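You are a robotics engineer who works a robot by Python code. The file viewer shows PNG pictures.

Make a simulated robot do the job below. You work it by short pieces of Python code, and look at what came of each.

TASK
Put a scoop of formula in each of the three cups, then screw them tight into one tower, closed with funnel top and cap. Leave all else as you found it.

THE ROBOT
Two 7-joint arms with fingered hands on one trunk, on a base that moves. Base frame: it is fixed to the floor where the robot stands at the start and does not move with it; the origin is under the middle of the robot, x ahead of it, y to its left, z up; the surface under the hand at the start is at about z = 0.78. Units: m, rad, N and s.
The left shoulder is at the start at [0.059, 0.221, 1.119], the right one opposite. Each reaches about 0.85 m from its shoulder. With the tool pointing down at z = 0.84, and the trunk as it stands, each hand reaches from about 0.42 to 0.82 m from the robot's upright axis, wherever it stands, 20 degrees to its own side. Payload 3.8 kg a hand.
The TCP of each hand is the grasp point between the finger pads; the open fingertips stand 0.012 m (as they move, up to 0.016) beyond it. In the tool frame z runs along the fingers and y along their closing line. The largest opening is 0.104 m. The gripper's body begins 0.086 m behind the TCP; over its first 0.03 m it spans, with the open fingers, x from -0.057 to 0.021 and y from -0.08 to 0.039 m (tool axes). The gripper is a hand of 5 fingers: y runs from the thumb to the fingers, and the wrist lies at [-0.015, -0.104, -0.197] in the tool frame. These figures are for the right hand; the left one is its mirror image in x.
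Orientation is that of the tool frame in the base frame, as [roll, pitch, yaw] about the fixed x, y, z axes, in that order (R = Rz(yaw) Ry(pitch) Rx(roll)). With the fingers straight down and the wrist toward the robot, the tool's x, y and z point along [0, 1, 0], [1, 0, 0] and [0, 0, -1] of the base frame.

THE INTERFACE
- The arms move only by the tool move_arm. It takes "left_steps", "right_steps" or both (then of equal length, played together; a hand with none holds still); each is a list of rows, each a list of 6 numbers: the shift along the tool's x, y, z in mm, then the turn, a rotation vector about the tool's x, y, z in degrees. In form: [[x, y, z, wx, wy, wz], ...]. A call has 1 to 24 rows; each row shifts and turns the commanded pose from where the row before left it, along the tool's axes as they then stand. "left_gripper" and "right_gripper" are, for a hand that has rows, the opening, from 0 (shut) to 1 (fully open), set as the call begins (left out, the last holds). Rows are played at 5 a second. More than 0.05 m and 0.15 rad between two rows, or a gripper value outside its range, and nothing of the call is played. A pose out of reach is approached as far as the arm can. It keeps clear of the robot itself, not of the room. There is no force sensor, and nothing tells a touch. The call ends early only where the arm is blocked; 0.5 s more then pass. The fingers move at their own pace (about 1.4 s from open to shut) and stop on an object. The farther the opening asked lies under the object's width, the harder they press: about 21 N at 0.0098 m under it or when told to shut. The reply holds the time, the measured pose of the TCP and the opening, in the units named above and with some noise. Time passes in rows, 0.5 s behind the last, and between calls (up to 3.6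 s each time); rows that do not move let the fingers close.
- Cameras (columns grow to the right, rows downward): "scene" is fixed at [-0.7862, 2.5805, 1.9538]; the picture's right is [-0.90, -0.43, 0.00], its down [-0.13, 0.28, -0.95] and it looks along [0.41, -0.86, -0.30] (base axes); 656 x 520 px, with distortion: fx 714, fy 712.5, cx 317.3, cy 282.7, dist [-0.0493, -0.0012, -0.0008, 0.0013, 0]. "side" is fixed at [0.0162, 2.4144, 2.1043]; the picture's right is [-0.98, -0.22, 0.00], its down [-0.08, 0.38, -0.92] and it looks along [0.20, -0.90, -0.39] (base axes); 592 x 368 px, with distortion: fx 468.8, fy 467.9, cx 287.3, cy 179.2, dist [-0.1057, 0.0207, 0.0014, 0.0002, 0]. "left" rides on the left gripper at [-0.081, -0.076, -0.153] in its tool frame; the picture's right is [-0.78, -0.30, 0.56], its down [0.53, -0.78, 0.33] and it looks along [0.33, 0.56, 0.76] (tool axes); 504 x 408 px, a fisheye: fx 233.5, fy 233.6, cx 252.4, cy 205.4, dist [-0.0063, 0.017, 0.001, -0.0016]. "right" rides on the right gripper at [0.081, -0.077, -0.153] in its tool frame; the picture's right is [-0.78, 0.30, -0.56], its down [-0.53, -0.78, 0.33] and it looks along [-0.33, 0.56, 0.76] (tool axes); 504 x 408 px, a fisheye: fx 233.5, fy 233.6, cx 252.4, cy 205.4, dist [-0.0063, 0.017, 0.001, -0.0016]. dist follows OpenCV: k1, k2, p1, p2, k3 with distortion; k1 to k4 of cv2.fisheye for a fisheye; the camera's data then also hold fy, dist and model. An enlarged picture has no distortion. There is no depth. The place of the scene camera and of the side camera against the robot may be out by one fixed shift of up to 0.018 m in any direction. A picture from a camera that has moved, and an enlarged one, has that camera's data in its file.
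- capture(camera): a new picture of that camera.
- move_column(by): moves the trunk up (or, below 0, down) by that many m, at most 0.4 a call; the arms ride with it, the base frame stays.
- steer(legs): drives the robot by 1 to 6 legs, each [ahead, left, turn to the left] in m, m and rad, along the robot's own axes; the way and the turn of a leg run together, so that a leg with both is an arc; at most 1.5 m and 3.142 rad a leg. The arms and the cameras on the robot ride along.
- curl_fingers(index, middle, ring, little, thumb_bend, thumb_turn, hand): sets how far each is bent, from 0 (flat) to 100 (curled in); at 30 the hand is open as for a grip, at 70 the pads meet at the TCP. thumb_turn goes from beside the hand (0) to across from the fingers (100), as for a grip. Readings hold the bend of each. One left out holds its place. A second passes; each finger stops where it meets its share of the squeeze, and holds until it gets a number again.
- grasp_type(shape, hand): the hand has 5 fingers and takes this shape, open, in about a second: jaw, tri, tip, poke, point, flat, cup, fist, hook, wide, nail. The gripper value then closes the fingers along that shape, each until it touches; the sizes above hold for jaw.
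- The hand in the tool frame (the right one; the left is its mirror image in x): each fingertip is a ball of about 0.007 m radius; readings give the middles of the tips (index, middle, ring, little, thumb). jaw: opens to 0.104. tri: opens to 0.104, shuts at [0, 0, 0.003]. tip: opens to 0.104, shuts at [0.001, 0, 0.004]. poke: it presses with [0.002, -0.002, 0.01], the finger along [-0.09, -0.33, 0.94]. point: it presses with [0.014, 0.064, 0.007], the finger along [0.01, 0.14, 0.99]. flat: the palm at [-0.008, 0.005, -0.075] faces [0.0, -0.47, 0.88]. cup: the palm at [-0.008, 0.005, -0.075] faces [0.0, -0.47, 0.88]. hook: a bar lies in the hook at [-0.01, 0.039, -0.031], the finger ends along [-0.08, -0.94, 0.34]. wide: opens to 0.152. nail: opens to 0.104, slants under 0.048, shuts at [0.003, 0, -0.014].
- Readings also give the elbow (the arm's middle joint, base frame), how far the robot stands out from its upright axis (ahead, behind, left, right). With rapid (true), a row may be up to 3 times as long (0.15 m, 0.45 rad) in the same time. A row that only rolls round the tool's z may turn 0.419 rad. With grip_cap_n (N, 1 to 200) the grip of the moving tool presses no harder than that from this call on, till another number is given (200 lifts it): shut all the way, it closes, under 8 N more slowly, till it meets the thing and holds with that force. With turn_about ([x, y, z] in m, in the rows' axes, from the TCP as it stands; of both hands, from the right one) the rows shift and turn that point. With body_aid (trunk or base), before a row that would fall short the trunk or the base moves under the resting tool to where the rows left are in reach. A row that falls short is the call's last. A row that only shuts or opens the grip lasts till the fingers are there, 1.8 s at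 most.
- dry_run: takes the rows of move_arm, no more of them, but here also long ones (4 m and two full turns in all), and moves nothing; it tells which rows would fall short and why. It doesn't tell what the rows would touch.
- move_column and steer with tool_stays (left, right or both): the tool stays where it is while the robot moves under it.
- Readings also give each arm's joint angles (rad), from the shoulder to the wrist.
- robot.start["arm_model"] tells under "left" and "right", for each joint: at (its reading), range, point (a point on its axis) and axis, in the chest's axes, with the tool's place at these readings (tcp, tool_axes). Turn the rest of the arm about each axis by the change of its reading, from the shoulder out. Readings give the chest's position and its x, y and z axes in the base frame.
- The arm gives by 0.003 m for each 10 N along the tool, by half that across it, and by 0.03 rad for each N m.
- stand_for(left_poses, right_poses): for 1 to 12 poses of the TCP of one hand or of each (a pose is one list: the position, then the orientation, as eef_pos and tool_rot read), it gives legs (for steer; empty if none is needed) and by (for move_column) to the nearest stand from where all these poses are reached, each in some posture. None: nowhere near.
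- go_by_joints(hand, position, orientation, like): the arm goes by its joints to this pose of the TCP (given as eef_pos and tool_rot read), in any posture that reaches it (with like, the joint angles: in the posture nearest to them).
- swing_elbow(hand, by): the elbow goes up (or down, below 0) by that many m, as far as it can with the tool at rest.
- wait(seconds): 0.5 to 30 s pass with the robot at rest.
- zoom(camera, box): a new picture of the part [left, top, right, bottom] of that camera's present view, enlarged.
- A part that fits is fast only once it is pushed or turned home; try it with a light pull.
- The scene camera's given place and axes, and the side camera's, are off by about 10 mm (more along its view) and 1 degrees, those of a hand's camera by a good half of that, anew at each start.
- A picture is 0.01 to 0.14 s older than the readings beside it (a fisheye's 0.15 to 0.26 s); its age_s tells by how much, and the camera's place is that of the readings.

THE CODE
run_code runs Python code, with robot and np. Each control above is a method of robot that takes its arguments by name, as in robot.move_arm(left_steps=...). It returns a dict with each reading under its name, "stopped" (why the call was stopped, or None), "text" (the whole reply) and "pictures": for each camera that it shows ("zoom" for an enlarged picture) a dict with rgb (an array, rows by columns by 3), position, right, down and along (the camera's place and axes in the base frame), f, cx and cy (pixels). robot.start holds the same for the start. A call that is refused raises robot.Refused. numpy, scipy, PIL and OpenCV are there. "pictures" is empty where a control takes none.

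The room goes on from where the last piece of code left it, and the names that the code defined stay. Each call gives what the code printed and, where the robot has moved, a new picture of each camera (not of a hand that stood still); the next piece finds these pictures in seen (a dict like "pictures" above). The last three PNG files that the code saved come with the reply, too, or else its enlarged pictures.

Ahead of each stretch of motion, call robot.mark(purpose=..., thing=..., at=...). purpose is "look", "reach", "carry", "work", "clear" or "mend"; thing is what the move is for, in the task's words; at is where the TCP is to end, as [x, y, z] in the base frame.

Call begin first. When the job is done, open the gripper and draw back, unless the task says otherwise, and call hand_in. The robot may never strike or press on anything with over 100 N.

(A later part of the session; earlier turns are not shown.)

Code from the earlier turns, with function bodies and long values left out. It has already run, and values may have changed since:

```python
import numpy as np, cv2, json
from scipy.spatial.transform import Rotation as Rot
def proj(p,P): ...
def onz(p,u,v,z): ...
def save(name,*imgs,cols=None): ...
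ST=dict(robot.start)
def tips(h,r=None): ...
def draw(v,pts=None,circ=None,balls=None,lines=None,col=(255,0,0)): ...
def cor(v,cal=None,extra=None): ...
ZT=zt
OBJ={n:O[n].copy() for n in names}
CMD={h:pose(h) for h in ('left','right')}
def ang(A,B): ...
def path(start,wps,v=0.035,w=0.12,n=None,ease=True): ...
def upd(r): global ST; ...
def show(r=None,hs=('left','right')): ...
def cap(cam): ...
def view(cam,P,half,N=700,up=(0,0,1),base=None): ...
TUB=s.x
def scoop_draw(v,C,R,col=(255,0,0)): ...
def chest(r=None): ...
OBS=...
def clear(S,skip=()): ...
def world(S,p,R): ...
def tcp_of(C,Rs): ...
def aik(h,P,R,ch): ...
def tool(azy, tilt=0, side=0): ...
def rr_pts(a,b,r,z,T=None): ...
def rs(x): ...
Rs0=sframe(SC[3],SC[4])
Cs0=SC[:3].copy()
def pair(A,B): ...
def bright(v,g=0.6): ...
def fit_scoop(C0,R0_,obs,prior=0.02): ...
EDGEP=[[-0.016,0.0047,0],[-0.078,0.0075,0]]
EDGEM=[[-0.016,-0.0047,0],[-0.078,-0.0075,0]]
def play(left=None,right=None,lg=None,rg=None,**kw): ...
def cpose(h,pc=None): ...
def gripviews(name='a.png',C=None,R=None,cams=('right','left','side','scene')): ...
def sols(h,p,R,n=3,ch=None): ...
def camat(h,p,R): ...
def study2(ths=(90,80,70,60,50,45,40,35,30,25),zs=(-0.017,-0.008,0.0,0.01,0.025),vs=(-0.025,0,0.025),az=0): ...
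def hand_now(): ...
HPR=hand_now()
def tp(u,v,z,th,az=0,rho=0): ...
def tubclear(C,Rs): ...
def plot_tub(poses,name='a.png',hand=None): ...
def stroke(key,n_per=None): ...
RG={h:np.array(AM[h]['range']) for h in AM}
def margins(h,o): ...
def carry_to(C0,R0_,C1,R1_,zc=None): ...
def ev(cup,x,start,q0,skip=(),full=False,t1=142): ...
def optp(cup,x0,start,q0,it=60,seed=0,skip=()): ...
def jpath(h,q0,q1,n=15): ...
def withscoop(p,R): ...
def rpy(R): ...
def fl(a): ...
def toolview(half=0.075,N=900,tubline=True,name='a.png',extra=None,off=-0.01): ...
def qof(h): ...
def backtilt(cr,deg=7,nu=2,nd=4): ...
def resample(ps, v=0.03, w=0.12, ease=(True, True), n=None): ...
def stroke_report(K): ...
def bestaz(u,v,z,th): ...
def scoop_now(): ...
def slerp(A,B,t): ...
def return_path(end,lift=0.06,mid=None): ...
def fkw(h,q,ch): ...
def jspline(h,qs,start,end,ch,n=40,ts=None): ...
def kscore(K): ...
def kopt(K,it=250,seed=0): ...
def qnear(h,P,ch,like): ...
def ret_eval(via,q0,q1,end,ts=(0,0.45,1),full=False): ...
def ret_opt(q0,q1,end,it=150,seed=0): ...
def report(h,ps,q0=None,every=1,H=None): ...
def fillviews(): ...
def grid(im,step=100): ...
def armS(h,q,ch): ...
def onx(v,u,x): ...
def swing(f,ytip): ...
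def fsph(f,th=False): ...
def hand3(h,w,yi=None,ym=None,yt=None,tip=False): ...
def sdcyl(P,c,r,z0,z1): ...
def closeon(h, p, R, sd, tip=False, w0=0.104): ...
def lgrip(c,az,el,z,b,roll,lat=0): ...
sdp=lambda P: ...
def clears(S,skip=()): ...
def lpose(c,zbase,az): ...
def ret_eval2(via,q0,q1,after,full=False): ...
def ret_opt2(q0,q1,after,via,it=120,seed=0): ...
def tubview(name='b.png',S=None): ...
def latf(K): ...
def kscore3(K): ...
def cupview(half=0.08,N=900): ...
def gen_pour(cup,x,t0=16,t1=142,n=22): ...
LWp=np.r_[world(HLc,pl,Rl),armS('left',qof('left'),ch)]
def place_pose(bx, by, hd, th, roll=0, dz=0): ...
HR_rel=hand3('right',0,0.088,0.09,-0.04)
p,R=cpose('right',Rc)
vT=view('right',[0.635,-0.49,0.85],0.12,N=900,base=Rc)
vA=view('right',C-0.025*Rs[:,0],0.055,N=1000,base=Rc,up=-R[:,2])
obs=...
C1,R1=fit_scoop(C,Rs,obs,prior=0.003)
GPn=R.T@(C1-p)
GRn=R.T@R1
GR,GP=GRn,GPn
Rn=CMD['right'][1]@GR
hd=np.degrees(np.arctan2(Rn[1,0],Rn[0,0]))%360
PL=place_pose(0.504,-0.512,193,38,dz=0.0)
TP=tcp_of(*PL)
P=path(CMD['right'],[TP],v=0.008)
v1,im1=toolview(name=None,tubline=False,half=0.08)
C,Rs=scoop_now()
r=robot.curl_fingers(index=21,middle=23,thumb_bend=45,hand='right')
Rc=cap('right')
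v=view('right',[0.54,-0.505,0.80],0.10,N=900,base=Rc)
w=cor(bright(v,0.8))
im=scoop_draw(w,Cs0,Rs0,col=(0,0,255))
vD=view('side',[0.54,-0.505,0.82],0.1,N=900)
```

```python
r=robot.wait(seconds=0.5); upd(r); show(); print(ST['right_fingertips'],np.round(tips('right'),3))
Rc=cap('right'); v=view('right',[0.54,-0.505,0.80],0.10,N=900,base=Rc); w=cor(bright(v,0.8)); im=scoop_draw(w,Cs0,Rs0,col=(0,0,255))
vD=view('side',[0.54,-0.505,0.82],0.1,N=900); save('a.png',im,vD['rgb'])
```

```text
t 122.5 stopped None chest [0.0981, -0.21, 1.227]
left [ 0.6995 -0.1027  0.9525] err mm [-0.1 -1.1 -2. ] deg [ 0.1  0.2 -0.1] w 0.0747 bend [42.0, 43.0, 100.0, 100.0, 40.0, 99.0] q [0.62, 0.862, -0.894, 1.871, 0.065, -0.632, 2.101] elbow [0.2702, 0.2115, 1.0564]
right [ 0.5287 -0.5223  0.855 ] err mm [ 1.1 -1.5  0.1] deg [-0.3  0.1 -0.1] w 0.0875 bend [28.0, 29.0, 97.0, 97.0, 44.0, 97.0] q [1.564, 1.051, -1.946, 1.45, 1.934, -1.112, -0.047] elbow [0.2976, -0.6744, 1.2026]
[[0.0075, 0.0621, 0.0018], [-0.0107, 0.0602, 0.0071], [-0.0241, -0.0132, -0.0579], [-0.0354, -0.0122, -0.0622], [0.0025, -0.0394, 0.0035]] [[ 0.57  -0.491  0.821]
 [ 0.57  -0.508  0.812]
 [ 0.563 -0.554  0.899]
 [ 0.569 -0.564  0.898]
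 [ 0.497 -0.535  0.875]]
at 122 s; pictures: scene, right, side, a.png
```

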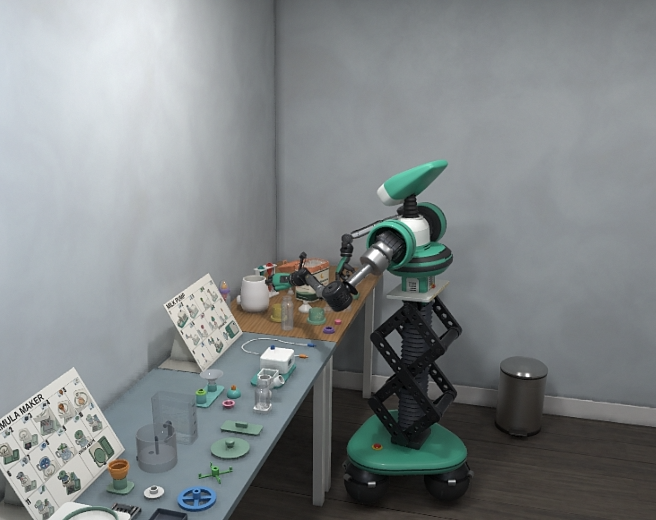

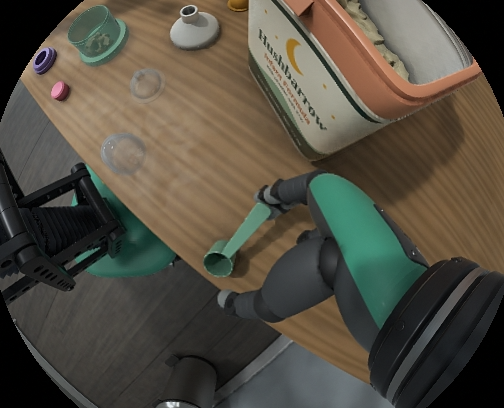

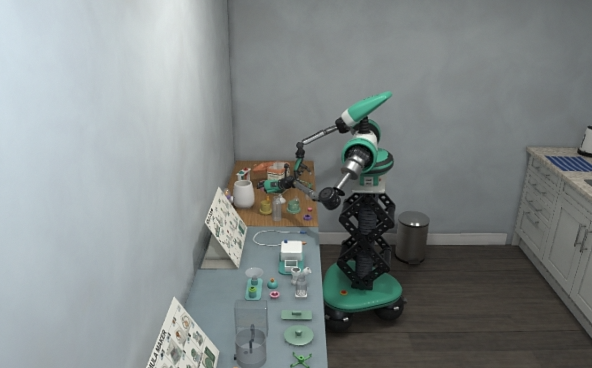

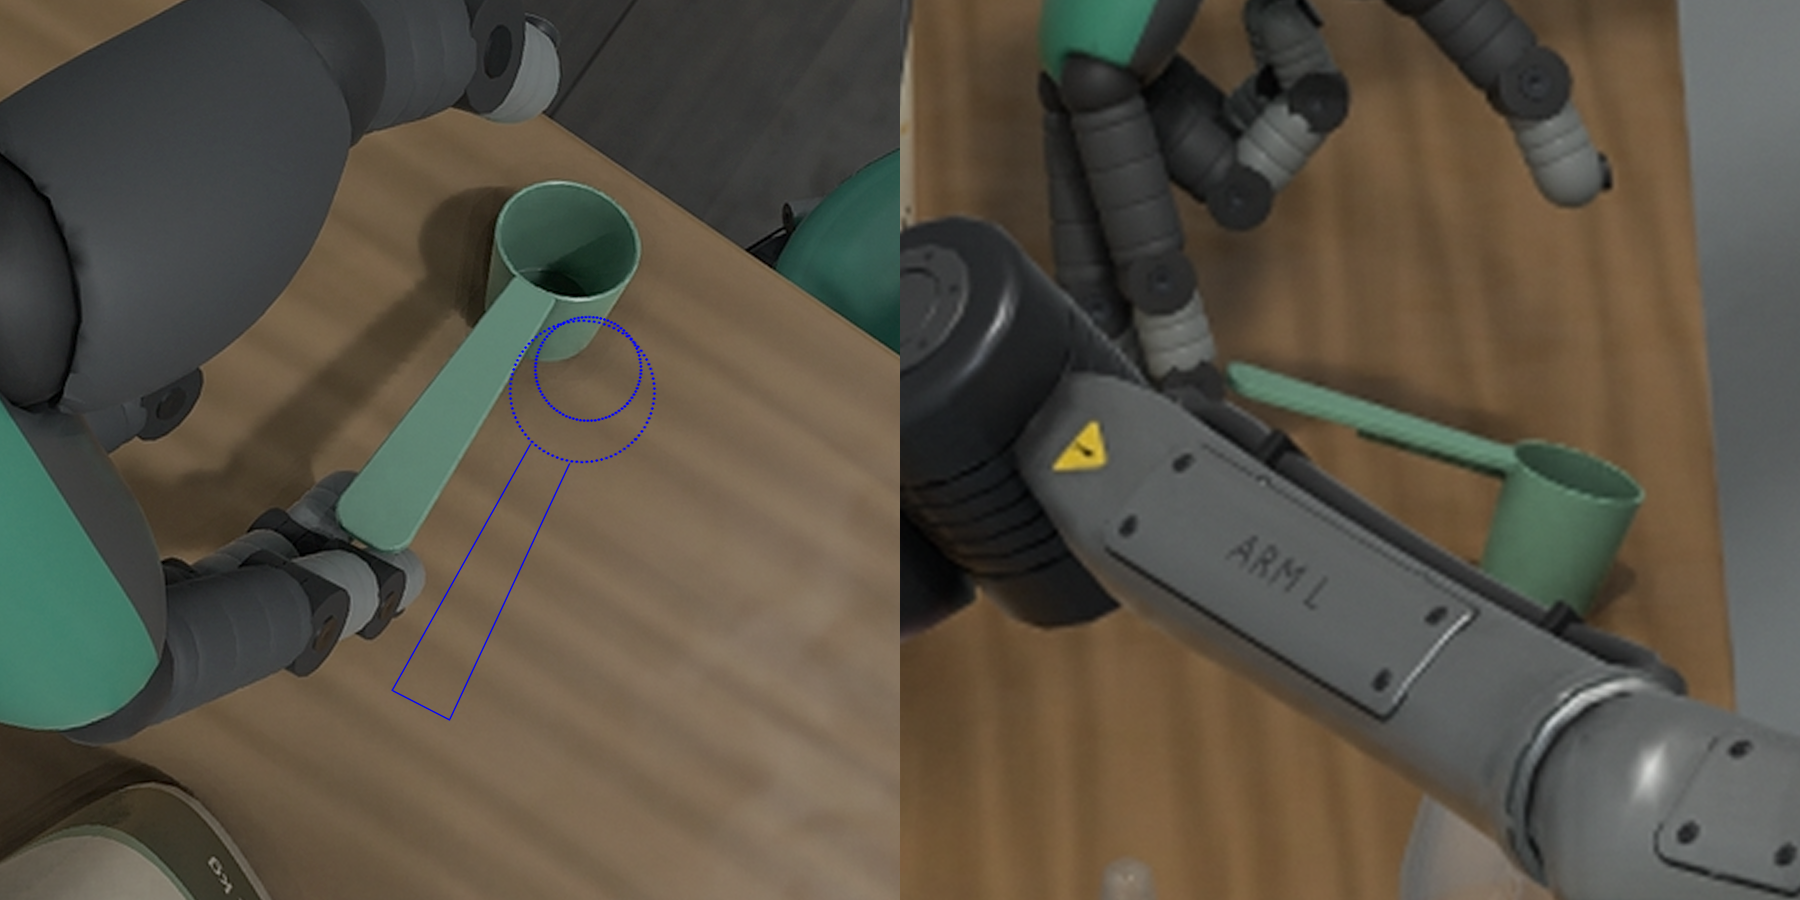

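```python
p,R=CMD['right']; piv=p+R@np.array([0,0.032,-0.081]); print(piv)
ax=np.array([-np.sin(np.radians(13)),np.cos(np.radians(13)),0])
def rotabout(p,R,piv,ax,deg):
    Q=Rot.from_rotvec(np.array(ax)*np.radians(deg)).as_matrix(); return piv+Q@(p-piv),Q@R
H_=hand3('right',0,0.072,0.071,-0.039)
T=rotabout(p,R,piv,ax,-19); T=(T[0]+[0.003,-0.002,-0.006],T[1]); W=world(H_,*T); print(np.round(W[[9,13,23,27,69],:3],3),clears(W))
P=path(CMD['right'],[T],v=0.01,w=0.07)
robot.mark(purpose='clear',thing='fingers out from under the scoop handle',at=[float(t) for t in T[0]])
r=play(right=P); show(); print(ST['right_fingertips'],np.round(tips('right'),3))
Rc=cap('right'); v=view('right',[0.54,-0.505,0.80],0.10,N=900,base=Rc); w=cor(bright(v,0.8)); im=scoop_draw(w,Cs0,Rs0,col=(0,0,255))
vD=view('side',[0.54,-0.505,0.82],0.1,N=900); save('a.png',im,vD['rgb'])
```

```text
[ 0.6026 -0.5144  0.8988]
[[ 0.615 -0.483  0.833]
 [ 0.609 -0.48   0.815]
 [ 0.627 -0.496  0.824]
 [ 0.614 -0.496  0.809]
 [ 0.514 -0.535  0.836]] [('tub', -3), ('table', 22), ('lid', 101)]
t 124.2 stopped None chest [0.0972, -0.2093, 1.2303]
left [ 0.6993 -0.1028  0.9526] err mm [-0.3 -1.2 -1.9] deg [ 0.1  0.2 -0.1] w 0.0747 bend [42.0, 43.0, 100.0, 100.0, 40.0, 99.0] q [0.613, 0.855, -0.895, 1.859, 0.056, -0.623, 2.105] elbow [0.2721, 0.2151, 1.0582]
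right [ 0.5463 -0.5199  0.8275] err mm [-2.1 -1.3  0.4] deg [-0.2  0.1  0.1] w 0.0984 bend [20.0, 23.0, 97.0, 97.0, 55.0, 97.0] q [1.459, 1.171, -1.913, 1.573, 1.88, -0.733, -0.168] elbow [0.2631, -0.694, 1.1937]
[[0.0067, 0.0722, -0.0031], [-0.0111, 0.0717, 0.0022], [-0.0241, -0.0132, -0.0579], [-0.0354, -0.0122, -0.0622], [0.0026, -0.0416, 0.0028]] [[ 0.607 -0.483  0.812]
 [ 0.611 -0.499  0.802]
 [ 0.565 -0.555  0.878]
 [ 0.571 -0.565  0.878]
 [ 0.509 -0.535  0.837]]
at 124 s; pictures: scene, right, side, a.png
```

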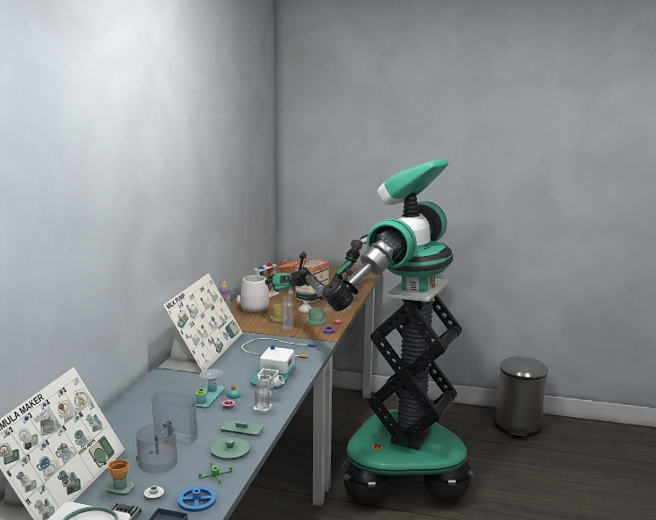

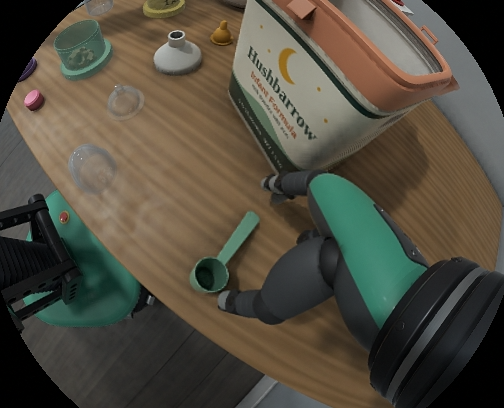

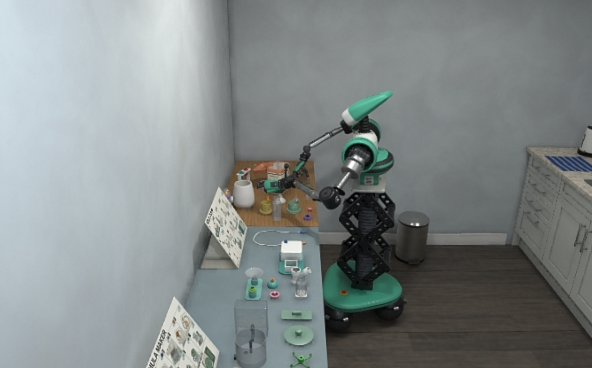

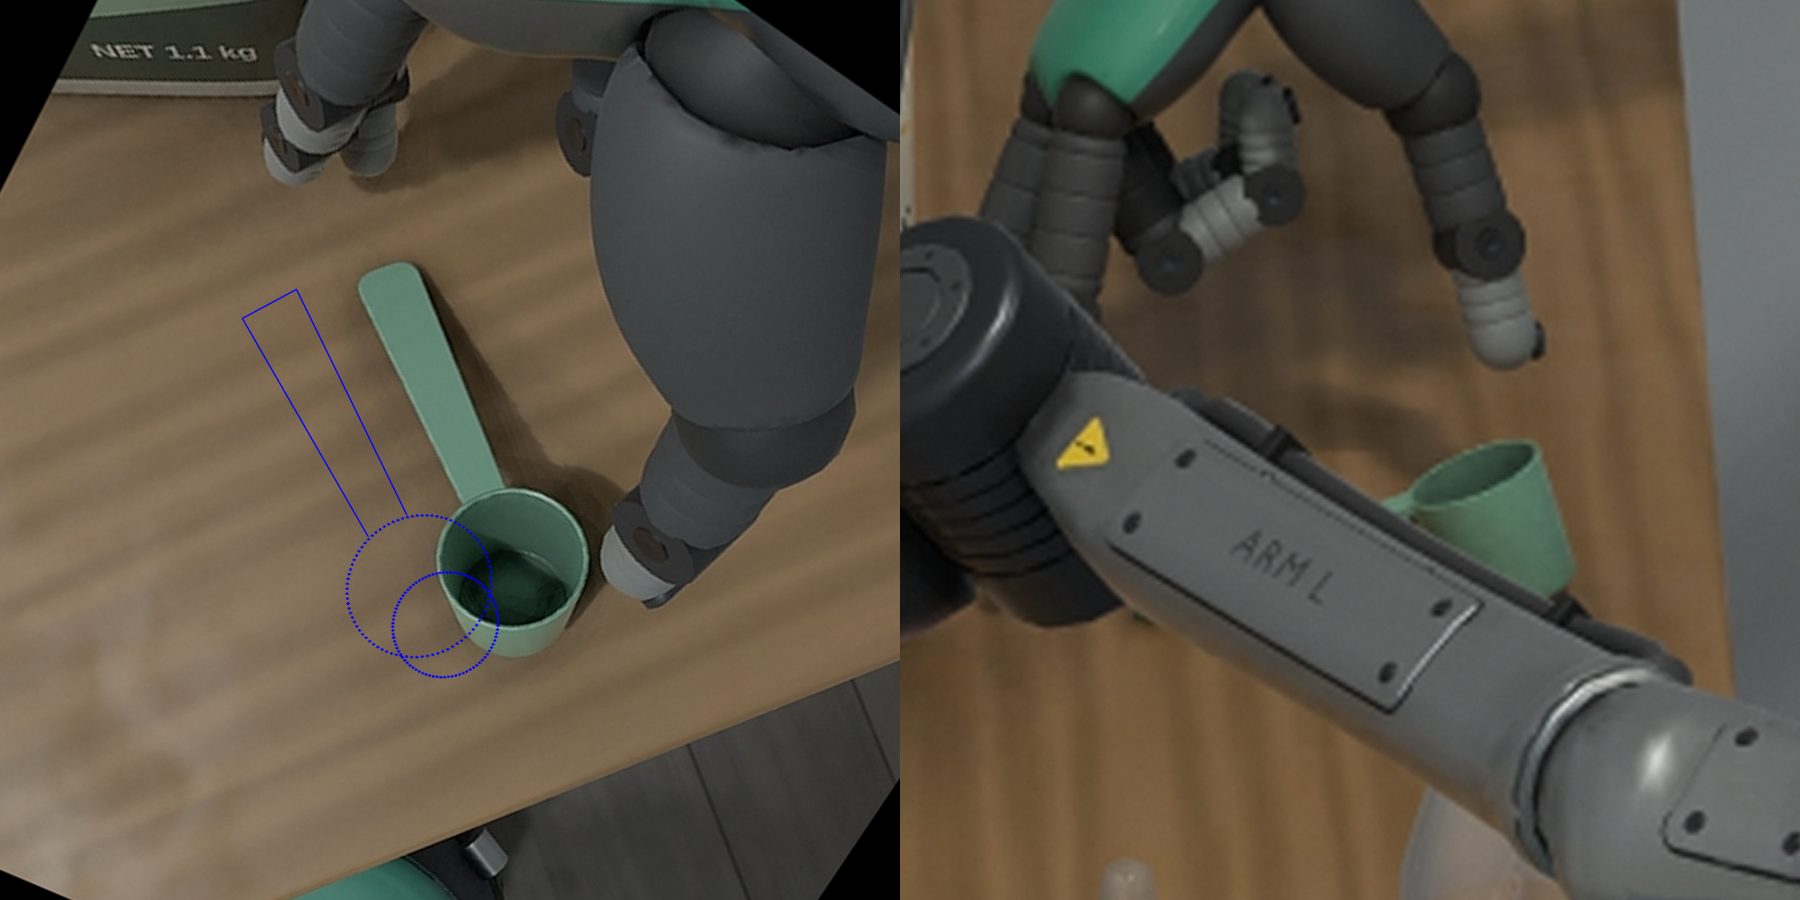

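```python
Rc=cap('right'); vT=view('right',[0.65,-0.46,0.87],0.13,N=900,base=Rc); w=cor(bright(vT,0.8)); 
im=draw(w,lines=[rr_pts(TUB[4]+0.011,TUB[5]+0.011,TUB[6]+0.011,z) for z in (ZT,)]+[rr_pts(TUB[4],TUB[5],TUB[6],TUB[2])],col=(0,0,255))
vS=view('scene',[0.66,-0.46,0.87],0.14,N=900); im2=draw(cor(vS),lines=[rr_pts(TUB[4],TUB[5],TUB[6],TUB[2])],col=(0,0,255)); save('a.png',im,im2)
ch=chest(); print(RG['right'].T)
gc=np.array(OBJ['green'][:2])
for z in (0.86,0.93):
    for A in range(190,-171,-30):
        a=aik('right',np.r_[gc,z],tool(A),ch)
        if a is None or len(a[0])==0: print(z,A,None); continue
        Q,m=a; s=(Q[:,1]<1.57)&(Q[:,5]<0)&(Q[:,2]<0)
        if not s.any(): print(z,A,'none on branch'); continue
        i=np.argmax(np.where(s,m.min(1),-1)); print(z,A,np.round(Q[i],2),m[i].min().round(2),'elbow z range',Q[s,9].min().round(2),Q[s,9].max().round(2))
```

```text
[[-1.1519 -0.4014 -2.5656  0.0349 -2.8623 -2.0071 -3.002 ]
 [ 2.9671  2.5656  2.5656  2.5133  2.8623  2.0071  3.002 ]]
0.86 190 [ 1.3  -0.31 -1.54  0.45  1.66 -1.88 -2.54  0.39 -0.32  1.14] 0.09 elbow z range 1.12 1.17
0.86 160 [ 1.31 -0.04 -1.58  0.8   1.93 -1.61 -2.    0.41 -0.4   1.14] 0.36 elbow z range 1.06 1.21
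0.86 130 [ 1.3   0.2  -1.58  1.14  1.96 -1.26 -1.5   0.41 -0.47  1.13] 0.61 elbow z range 1.01 1.24
0.86 100 [ 1.27  0.4  -1.58  1.46  1.75 -0.91 -0.89  0.39 -0.52  1.13] 0.8 elbow z range 0.98 1.26
0.86 70 [ 1.31  0.49 -1.69  1.7   1.23 -0.7   0.02  0.39 -0.55  1.14] 0.82 elbow z range 0.96 1.31
0.86 40 [ 1.45  0.44 -1.87  1.83  0.71 -0.84  1.05  0.4  -0.54  1.17] 0.68 elbow z range 0.95 1.33
0.86 10 [ 1.39  0.32 -1.84  1.83  0.58 -1.25  1.58  0.41 -0.5   1.15] 0.69 elbow z range 0.95 1.34
0.86 -20 [ 1.49  0.1  -1.93  1.68  0.79 -1.51  2.09  0.42 -0.44  1.18] 0.49 elbow z range 0.96 1.33
0.86 -50 [ 1.52 -0.08 -1.96  1.43  1.08 -1.68  2.46  0.42 -0.39  1.18] 0.32 elbow z range 0.98 1.29
0.86 -80 [ 1.48 -0.22 -1.94  1.12  1.33 -1.8   2.76  0.41 -0.35  1.17] 0.18 elbow z range 1.12 1.24
0.86 -110 none on branch
0.86 -140 None
0.86 -170 [ 1.3  -0.31 -1.54  0.45  1.66 -1.88 -2.54  0.39 -0.32  1.14] 0.09 elbow z range 1.12 1.17
0.93 190 [ 1.58 -0.21 -1.9   0.71  2.19 -1.82 -2.44  0.41 -0.35  1.2 ] 0.19 elbow z range 1.16 1.25
0.93 160 [ 1.55  0.01 -1.78  0.95  2.24 -1.57 -1.94  0.42 -0.41  1.2 ] 0.42 elbow z range 1.09 1.26
0.93 130 [ 1.44  0.25 -1.59  1.26  2.05 -1.29 -1.4   0.42 -0.48  1.17] 0.65 elbow z range 1.03 1.28
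0.93 100 [ 1.43  0.44 -1.6   1.56  1.84 -0.96 -0.8   0.4  -0.53  1.17] 0.84 elbow z range 0.99 1.31
0.93 70 [ 1.62  0.5  -1.84  1.8   1.43 -0.66  0.1   0.4  -0.55  1.22] 0.72 elbow z range 0.97 1.37
0.93 40 [ 1.75  0.43 -1.98  1.93  0.92 -0.8   1.12  0.41 -0.53  1.25] 0.58 elbow z range 0.96 1.39
0.93 10 [ 1.74  0.29 -1.96  1.92  0.84 -1.2   1.69  0.42 -0.49  1.25] 0.59 elbow z range 0.96 1.41
0.93 -20 [ 1.77  0.09 -1.97  1.78  1.04 -1.48  2.13  0.42 -0.44  1.25] 0.49 elbow z range 0.97 1.39
0.93 -50 [ 1.73 -0.07 -1.95  1.54  1.27 -1.7   2.47  0.42 -0.39  1.24] 0.31 elbow z range 1.15 1.35
0.93 -80 [ 1.73 -0.21 -1.99  1.24  1.58 -1.8   2.78  0.41 -0.35  1.24] 0.19 elbow z range 1.19 1.3
0.93 -110 none on branch
0.93 -140 [ 1.6  -0.31 -1.96  0.7   2.01 -1.93 -2.87  0.4  -0.32  1.21] 0.08 elbow z range 1.19 1.23
0.93 -170 [ 1.58 -0.21 -1.9   0.71  2.19 -1.82 -2.44  0.41 -0.35  1.2 ] 0.19 elbow z range 1.16 1.25
at 124 s; pictures: a.png
```

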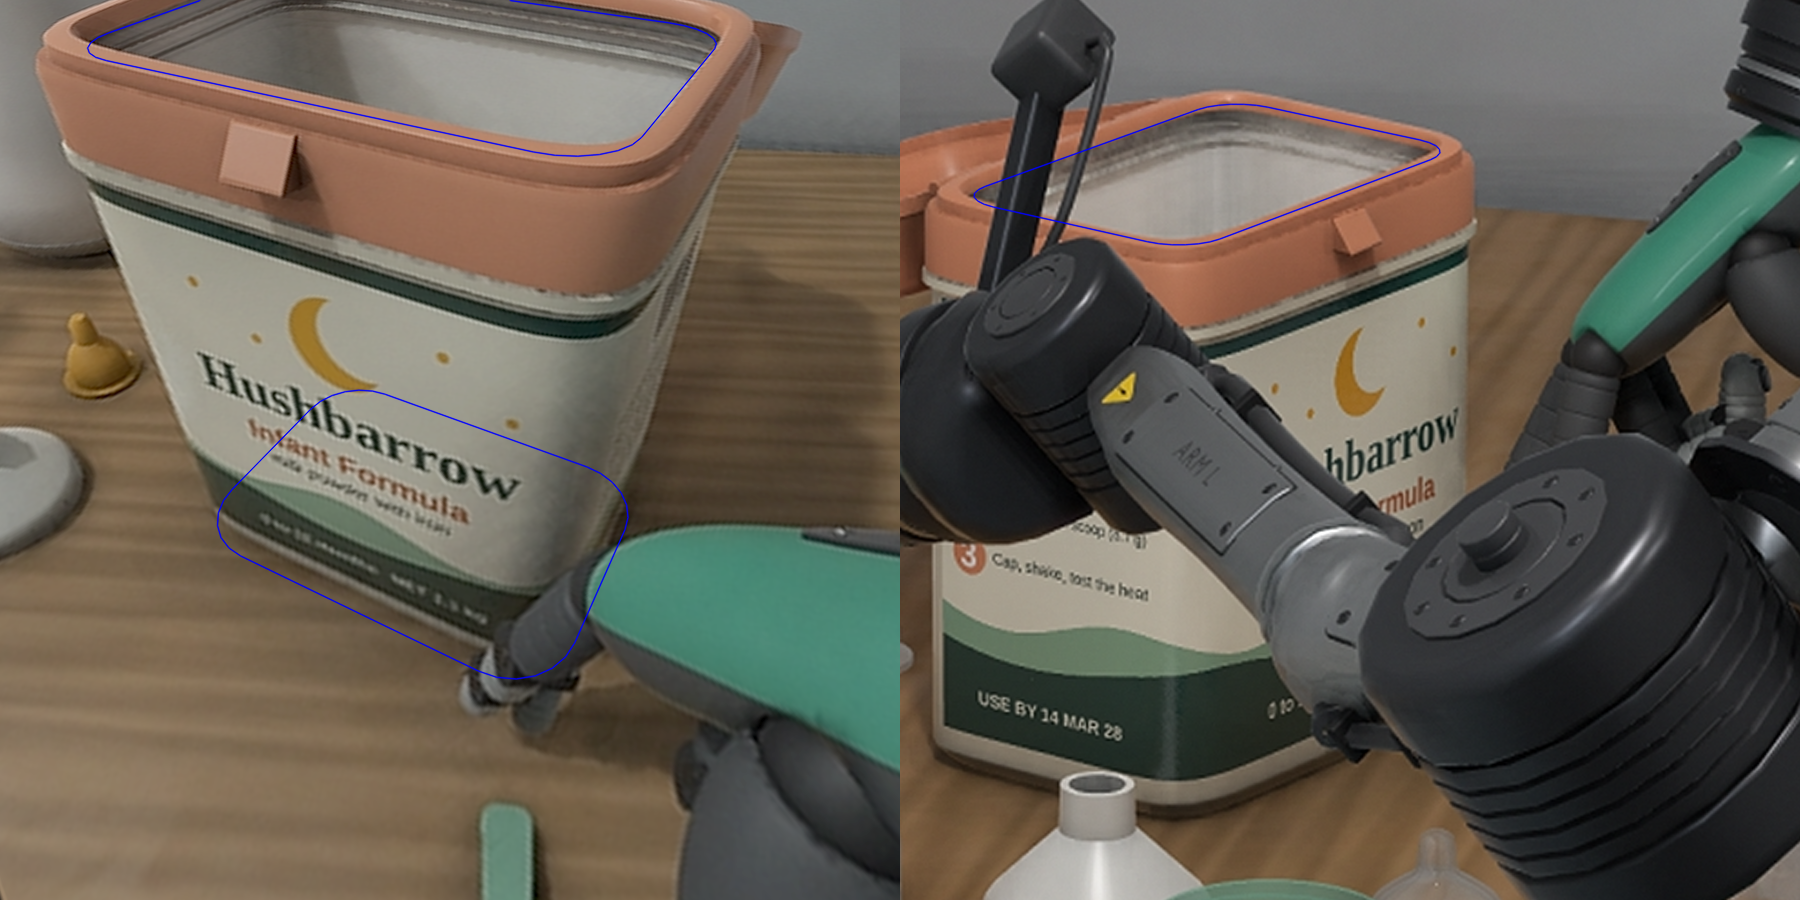

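```python
p,R=CMD['right']; print(np.degrees(np.arctan2(R[1,1],R[0,1])),np.round(R[:,2],2))
Tg=(np.r_[gc,ZT+0.0547-0.005],tool(80)); Tg_pre=(Tg[0]+[0,0,0.04],Tg[1])
wps=[(p+[-0.018,0.003,0.06],slerp(R,Tg[1],0.08)),(np.array([0.505,-0.37,0.935]),slerp(R,Tg[1],0.55)),(Tg_pre[0]+[-0.004,-0.035,0.035],slerp(R,Tg[1],0.95)),Tg_pre]
P=path(CMD['right'],wps,v=0.03,w=0.11); print(len(P))
HRo=hand3('right',0.094)
OBS['scoop']=lambda Q:np.minimum(sdcyl(Q,(0.512,-0.512),0.022,ZT,ZT+0.04),sdcyl(Q,(0.56,-0.50),0.035,ZT,ZT+0.025))
o=report('right',P,H=hand3('right',0,0.072,0.072,-0.055))
print(min(pair(armS('right',q[:7],ch),LWp) for q in o))
```

```text
26.678784811671473 [-0.37  0.14 -0.92]
18
[ 0.545 -0.519  0.84 ] (-0.0017, 'tub') [ 1.48  1.2  -1.91  1.61  1.87 -0.75 -0.16] 0.66 1.2
[ 0.538 -0.518  0.864] (0.0033, 'tub') [ 1.53  1.25 -1.9   1.68  1.85 -0.8  -0.16] 0.67 1.21
[ 0.531 -0.516  0.886] (0.0095, 'tub') [ 1.57  1.3  -1.88  1.74  1.84 -0.84 -0.16] 0.68 1.21
[ 0.525 -0.507  0.9  ] (0.017, 'tub') [ 1.58  1.33 -1.87  1.8   1.84 -0.86 -0.22] 0.7 1.21
[ 0.519 -0.486  0.912] (0.0314, 'tub') [ 1.6   1.33 -1.86  1.87  1.82 -0.86 -0.23] 0.65 1.22
[ 0.513 -0.456  0.922] (0.0417, 'tub') [ 1.61  1.31 -1.85  1.94  1.79 -0.85 -0.22] 0.58 1.22
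[ 0.508 -0.423  0.93 ] (0.0576, 'tub') [ 1.62  1.27 -1.85  1.99  1.75 -0.83 -0.19] 0.52 1.22
[ 0.506 -0.39   0.934] (0.0711, 'tub') [ 1.63  1.21 -1.84  2.03  1.72 -0.81 -0.17] 0.48 1.22
[ 0.505 -0.362  0.935] (0.08, 'tub') [ 1.62  1.14 -1.84  2.04  1.69 -0.79 -0.17] 0.47 1.22
[ 0.507 -0.334  0.934] (0.0855, 'tub') [ 1.62  1.07 -1.84  2.03  1.66 -0.77 -0.15] 0.48 1.22
[ 0.511 -0.306  0.931] (0.095, 'tub') [ 1.61  0.98 -1.83  2.01  1.64 -0.74 -0.14] 0.51 1.22
[ 0.517 -0.277  0.927] (0.0896, 'green') [ 1.6   0.89 -1.83  1.97  1.62 -0.72 -0.14] 0.55 1.21
[ 0.523 -0.249  0.922] (0.0814, 'green') [ 1.58  0.79 -1.83  1.91  1.61 -0.71 -0.16] 0.6 1.21
[ 0.528 -0.223  0.915] (0.076, 'green') [ 1.57  0.7  -1.82  1.85  1.6  -0.69 -0.19] 0.66 1.2
[ 0.533 -0.198  0.908] (0.0682, 'lh') [ 1.54  0.62 -1.82  1.79  1.6  -0.68 -0.23] 0.72 1.2
[ 0.535 -0.177  0.896] (0.0576, 'lh') [ 1.52  0.54 -1.82  1.73  1.59 -0.66 -0.26] 0.75 1.19
[ 0.537 -0.161  0.879] (0.0457, 'green') [ 1.49  0.48 -1.83  1.68  1.58 -0.64 -0.28] 0.74 1.18
[ 0.538 -0.154  0.87 ] (0.0339, 'green') [ 1.47  0.46 -1.83  1.64  1.57 -0.62 -0.3 ] 0.73 1.17
0.12749136465819716
at 124 s; pictures: none, as the robot has not moved
```

```python
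wps=[(p+[-0.016,0.0,0.022],R),(p+[-0.035,0.012,0.065],slerp(R,Tg[1],0.1)),(np.array([0.505,-0.37,0.93]),slerp(R,Tg[1],0.55)),(Tg_pre[0]+[-0.004,-0.035,0.03],slerp(R,Tg[1],0.95)),Tg_pre]
P=path(CMD['right'],wps,v=0.03,w=0.11); H_=hand3('right',0,0.072,0.072,-0.055); print([clear(world(H_,*a)) for a in P[:6]])
robot.mark(purpose='reach',thing='green cup',at=[float(t) for t in Tg[0]])
r=play(right=P,rg=0.9); show(); print(ST['right_shape'],ST['right_fingertips'])
def circs(n,c=None,zb=ZT):
    o=OBJ[n]; c=o[:2] if c is None else c
    return [([c[0],c[1],zb+o[2]],o[3]),([c[0],c[1],zb],o[4])]+([([c[0],c[1],zb+0.012],o[4])] if n!='pink' else [])
Rc=cap('right'); v=view('right',np.r_[gc,0.82],0.085,N=900,base=Rc); w=cor(bright(v,0.8)); im=draw(w,circ=circs('green'))
try:
    v2=view('left',np.r_[gc,0.83],0.1,N=900); im2=draw(cor(v2),circ=circs('green'))
except Exception as e:
    v2=view('scene',np.r_[gc,0.83],0.1,N=900); im2=draw(cor(v2),circ=circs('green'))
save('a.png',im,im2)
```

```text
[(0.0019, 'tub'), (0.0123, 'tub'), (0.0231, 'tub'), (0.0311, 'tub'), (0.0409, 'tub'), (0.0485, 'tub')]
t 128.1 stopped None chest [0.0978, -0.2088, 1.2286]
left [ 0.6995 -0.1027  0.9525] err mm [-0.1 -1.1 -2. ] deg [ 0.1  0.2 -0.1] w 0.0747 bend [42.0, 43.0, 100.0, 100.0, 40.0, 99.0] q [0.614, 0.859, -0.894, 1.864, 0.059, -0.627, 2.103] elbow [0.2694, 0.2142, 1.0578]
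right [ 0.5383 -0.1552  0.8693] err mm [ 0.5 -1.  -0.4] deg [-0.2  0.3 -0.2] w 0.095 bend [34.0, 33.0, 34.0, 34.0, 33.0, 97.0] q [1.468, 0.459, -1.824, 1.649, 1.569, -0.632, -0.286] elbow [0.4, -0.5413, 1.1746]
jaw [[0.0065, 0.0539, 0.004], [-0.0109, 0.0557, 0.0041], [-0.0275, 0.0534, 0.0002], [-0.0429, 0.0537, -0.0171], [-0.0002, -0.0559, 0.0029]]
at 128 s; pictures: scene, right, side, a.png
```

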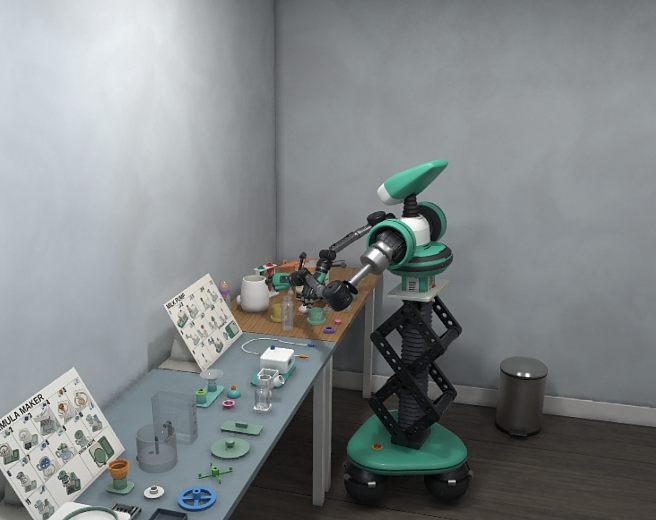

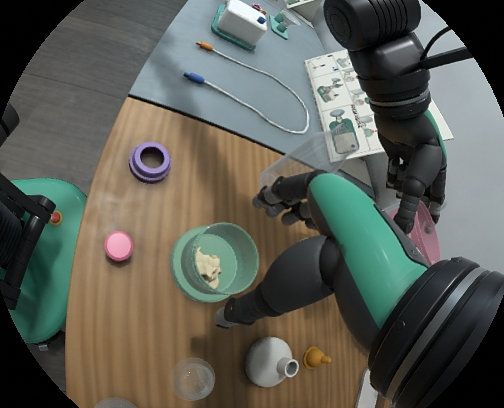

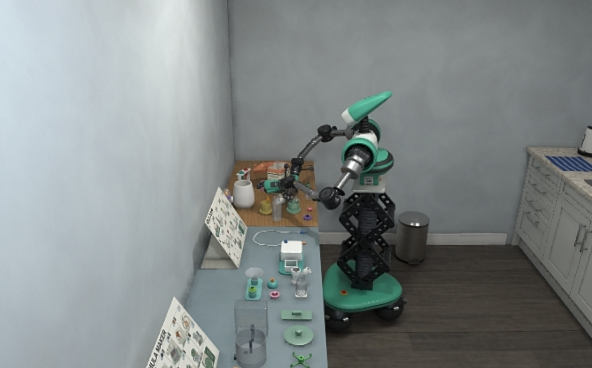

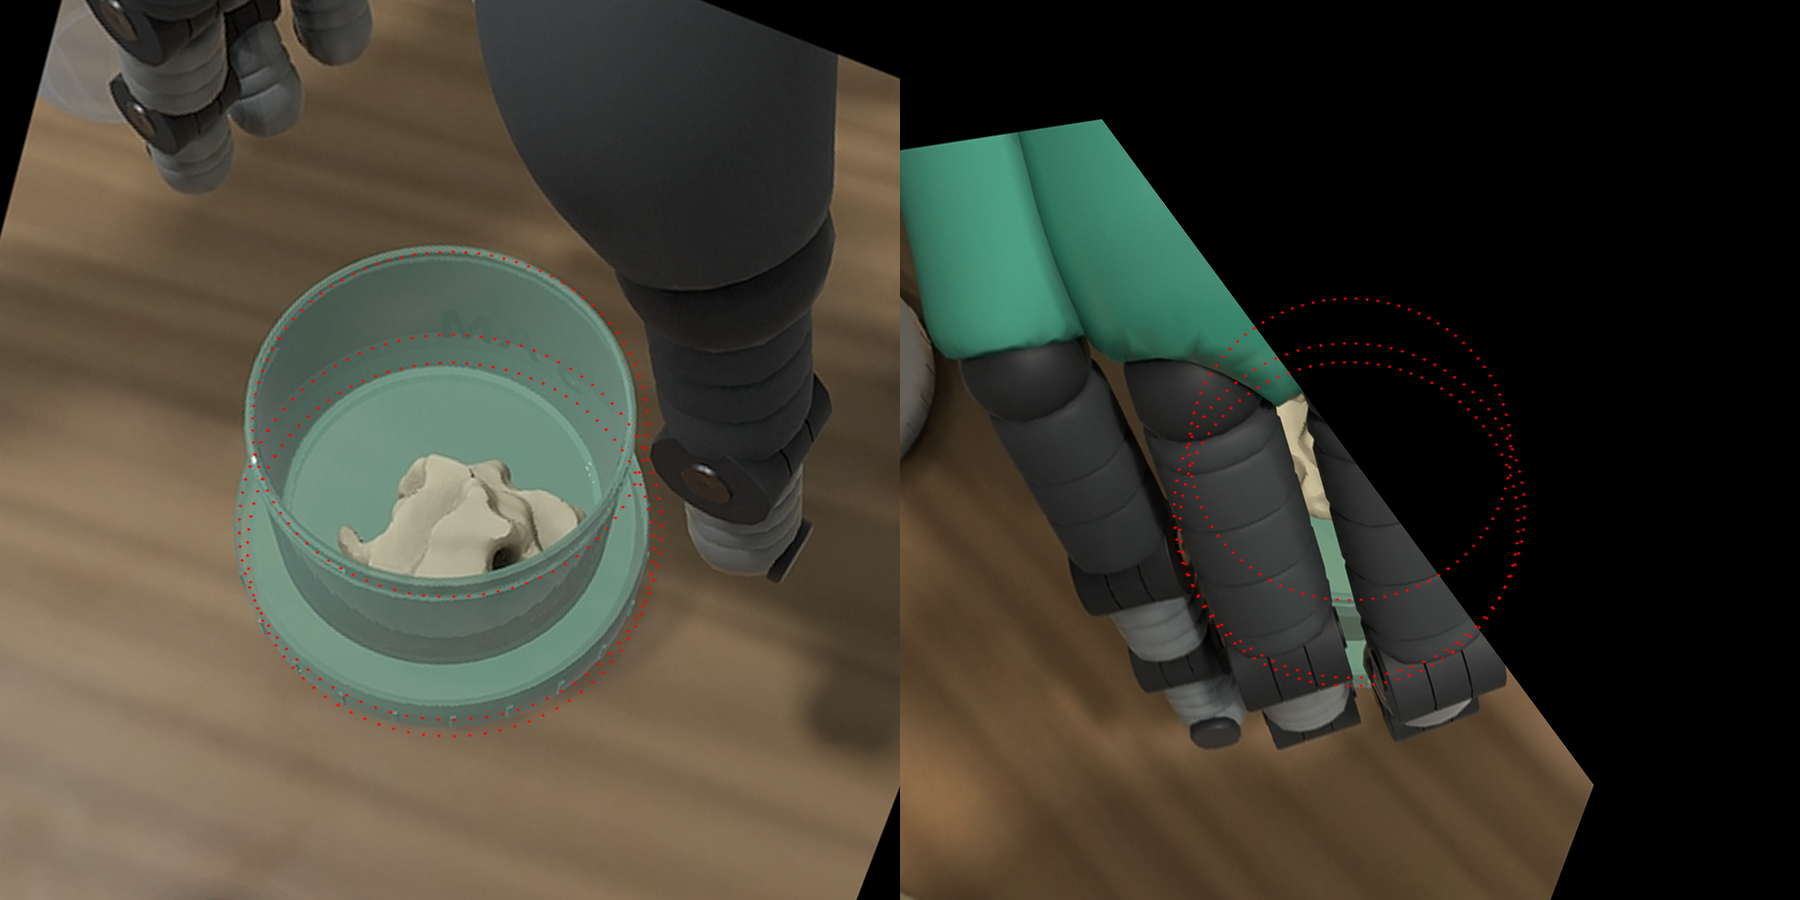

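```python
r=robot.grasp_type(shape='tri',hand='right'); upd(r); show(); print(ST['right_shape'],ST['right_fingertips'])
def edge_fit(v,C,r,n=(0,0,1),arc=None,rng_px=14,free='xy',sign=0,iters=3,show_=None):
    """fit a circle to the outermost strong edge near the model; v is a calibrated view"""
    g=cv2.GaussianBlur(cv2.cvtColor(v['rgb'],cv2.COLOR_RGB2LAB).astype(np.float32),(0,0),1.2)
    from scipy.ndimage import map_coordinates
    n=np.array(n,float); a=np.cross([0,1.,0],n); a/=np.linalg.norm(a); b=np.cross(n,a); C=np.array(C,float)
    t=np.radians(np.arange(0,360,3) if arc is None else np.concatenate([np.arange(u,w,3) for u,w in arc])); D=np.cos(t)[:,None]*a+np.sin(t)[:,None]*b
    U=proj(v,C+r*D); T=proj(v,C+r*(np.cos(t+.01)[:,None]*a+np.sin(t+.01)[:,None]*b))-U; N=np.c_[T[:,1],-T[:,0]]; N/=np.linalg.norm(N,axis=1)[:,None]
    N*=np.sign(((U-proj(v,C)[0])*N).sum(1))[:,None]; s=np.arange(-rng_px,rng_px+.1,0.5); Pp=U[:,None]+s[None,:,None]*N[:,None]
    prof=np.stack([map_coordinates(g[...,k],[Pp[...,1],Pp[...,0]],order=1) for k in range(3)],-1); gr=np.linalg.norm(np.gradient(prof,axis=1)*[0.6,1.5,1.5],axis=2)
    e=s[gr.argmax(1)]; return U+e[:,None]*N,N,D
Rc=cap('right'); v=view('right',np.r_[gc,0.825],0.06,N=1000,base=Rc); w=cor(bright(v,0.8)); save('a.png',grid(w['rgb']),draw(w,circ=circs('green'))); vG=v
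```

```text
t 129.0 stopped None chest [0.0978, -0.2089, 1.2286]
left [ 0.6995 -0.1026  0.9524] err mm [-0.1 -1.  -2.1] deg [ 0.1  0.2 -0.1] w 0.0747 bend [42.0, 43.0, 100.0, 100.0, 40.0, 99.0] q [0.614, 0.859, -0.894, 1.864, 0.059, -0.627, 2.103] elbow [0.2694, 0.2142, 1.0578]
right [ 0.538  -0.1553  0.8693] err mm [ 0.2 -1.1 -0.4] deg [-0.   0.2 -0.3] w 0.103 bend [31.0, 30.0, 93.0, 92.0, 33.0, 97.0] q [1.468, 0.461, -1.826, 1.653, 1.566, -0.63, -0.283] elbow [0.4031, -0.5401, 1.1722]
tri [[0.0077, 0.0567, 0.0029], [-0.009, 0.0592, 0.004], [-0.025, -0.0067, -0.052], [-0.0368, -0.0096, -0.0567], [-0.0001, -0.0603, 0.0021]]
at 129 s; pictures: scene, right, side, a.png
```

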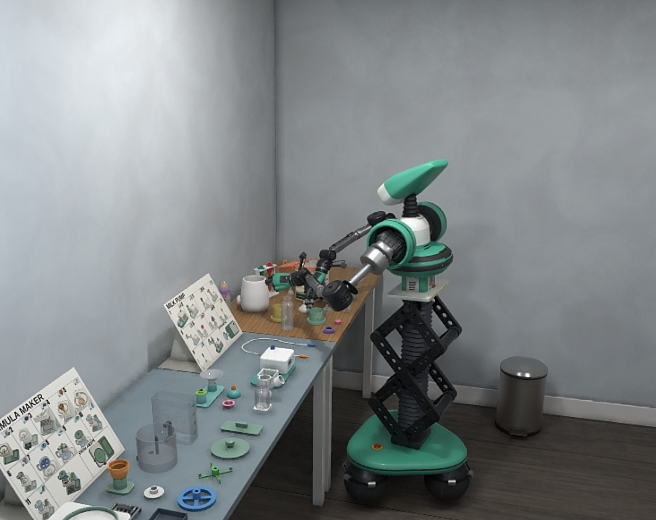

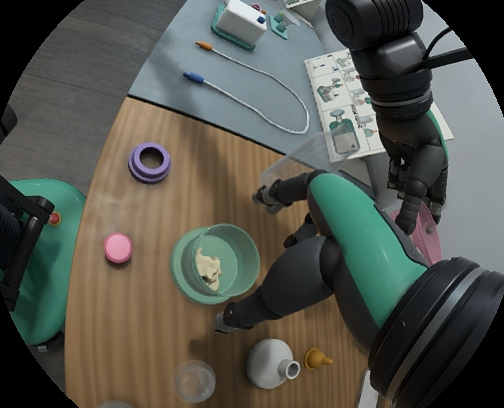

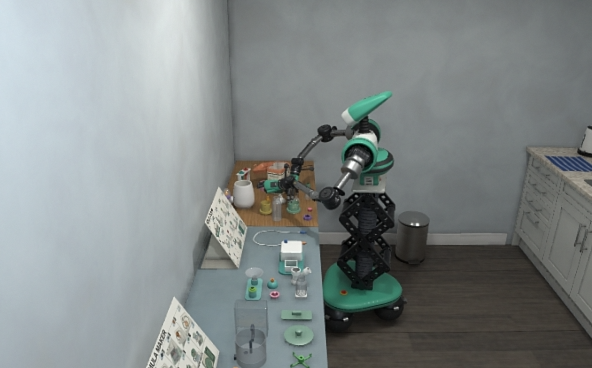

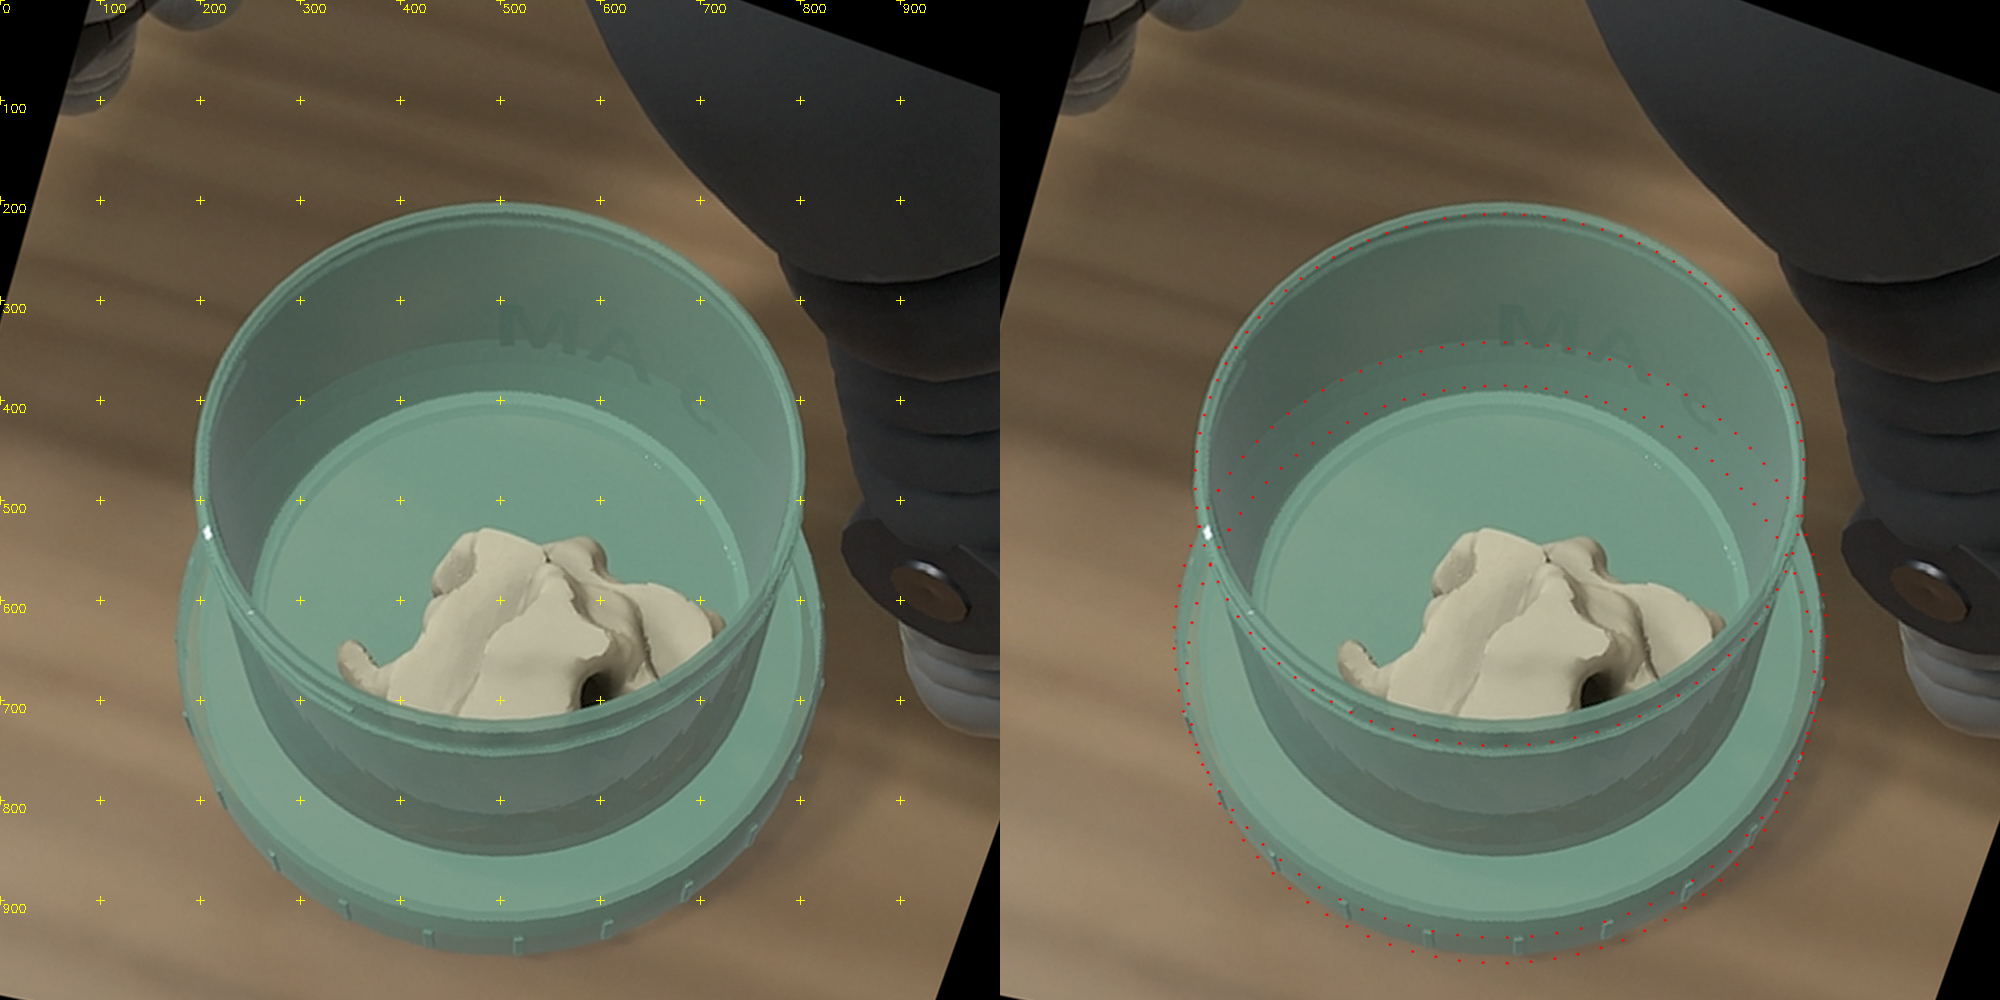

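```python
Tg=(np.r_[gc+[0.0003,0.001],ZT+0.0555-0.005],tool(80))
robot.mark(purpose='reach',thing='green cup',at=[float(t) for t in Tg[0]])
P=path(CMD['right'],[Tg],v=0.014); r=play(right=P,rg=0.84); show()
r=play(right=[Tg]*6,rg=0.0,grip_cap_n=200); show(); print(ST['right_fingertips'],np.round(tips('right')-np.r_[gc,ZT],4))
Rc=cap('right'); v=view('right',np.r_[gc,0.825],0.065,N=900,base=Rc); w=cor(bright(v,0.8)); im=draw(w,circ=circs('green'))
v2=view('scene',np.r_[gc,0.83],0.08,N=900); im2=draw(cor(v2),circ=circs('green')); save('a.png',im,im2)
```

```text
t 130.5 stopped None chest [0.0976, -0.2095, 1.2292]
left [ 0.6995 -0.1027  0.9525] err mm [-0.1 -1.1 -2. ] deg [ 0.1  0.2 -0.1] w 0.0732 bend [42.0, 43.0, 100.0, 100.0, 41.0, 99.0] q [0.613, 0.855, -0.895, 1.859, 0.054, -0.623, 2.105] elbow [0.2702, 0.212, 1.0602]
right [ 0.5392 -0.1529  0.8305] err mm [ 1.1  0.3 -0. ] deg [-0.   0.2 -0.3] w 0.0915 bend [36.0, 36.0, 95.0, 97.0, 36.0, 98.0] q [1.395, 0.419, -1.855, 1.567, 1.555, -0.572, -0.335] elbow [0.3967, -0.531, 1.1539]
t 133.2 stopped None chest [0.0976, -0.2095, 1.2292]
left [ 0.6995 -0.1027  0.9525] err mm [-0.1 -1.1 -2. ] deg [ 0.1  0.2 -0.1] w 0.0724 bend [42.0, 43.0, 100.0, 100.0, 42.0, 99.0] q [0.611, 0.855, -0.895, 1.859, 0.054, -0.623, 2.105] elbow [0.2702, 0.212, 1.0602]
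right [ 0.5394 -0.1531  0.8308] err mm [1.3 0.1 0.3] deg [-0.   0.2 -0.3] w 0.0701 bend [52.0, 50.0, 95.0, 97.0, 35.0, 99.0] q [1.395, 0.421, -1.855, 1.567, 1.553, -0.571, -0.333] elbow [0.3991, -0.5311, 1.154]
[[0.0088, 0.0303, 0.004], [-0.0092, 0.0333, 0.0035], [-0.0253, -0.0069, -0.0565], [-0.0366, -0.0076, -0.0615], [0.0, -0.0494, 0.0044]] [[-0.0016  0.0325  0.0468]
 [ 0.0166  0.0322  0.0472]
 [ 0.0255 -0.0101  0.1072]
 [ 0.0365 -0.0129  0.1122]
 [-0.0073 -0.0475  0.0465]]
at 134 s; pictures: scene, right, side, a.png
```

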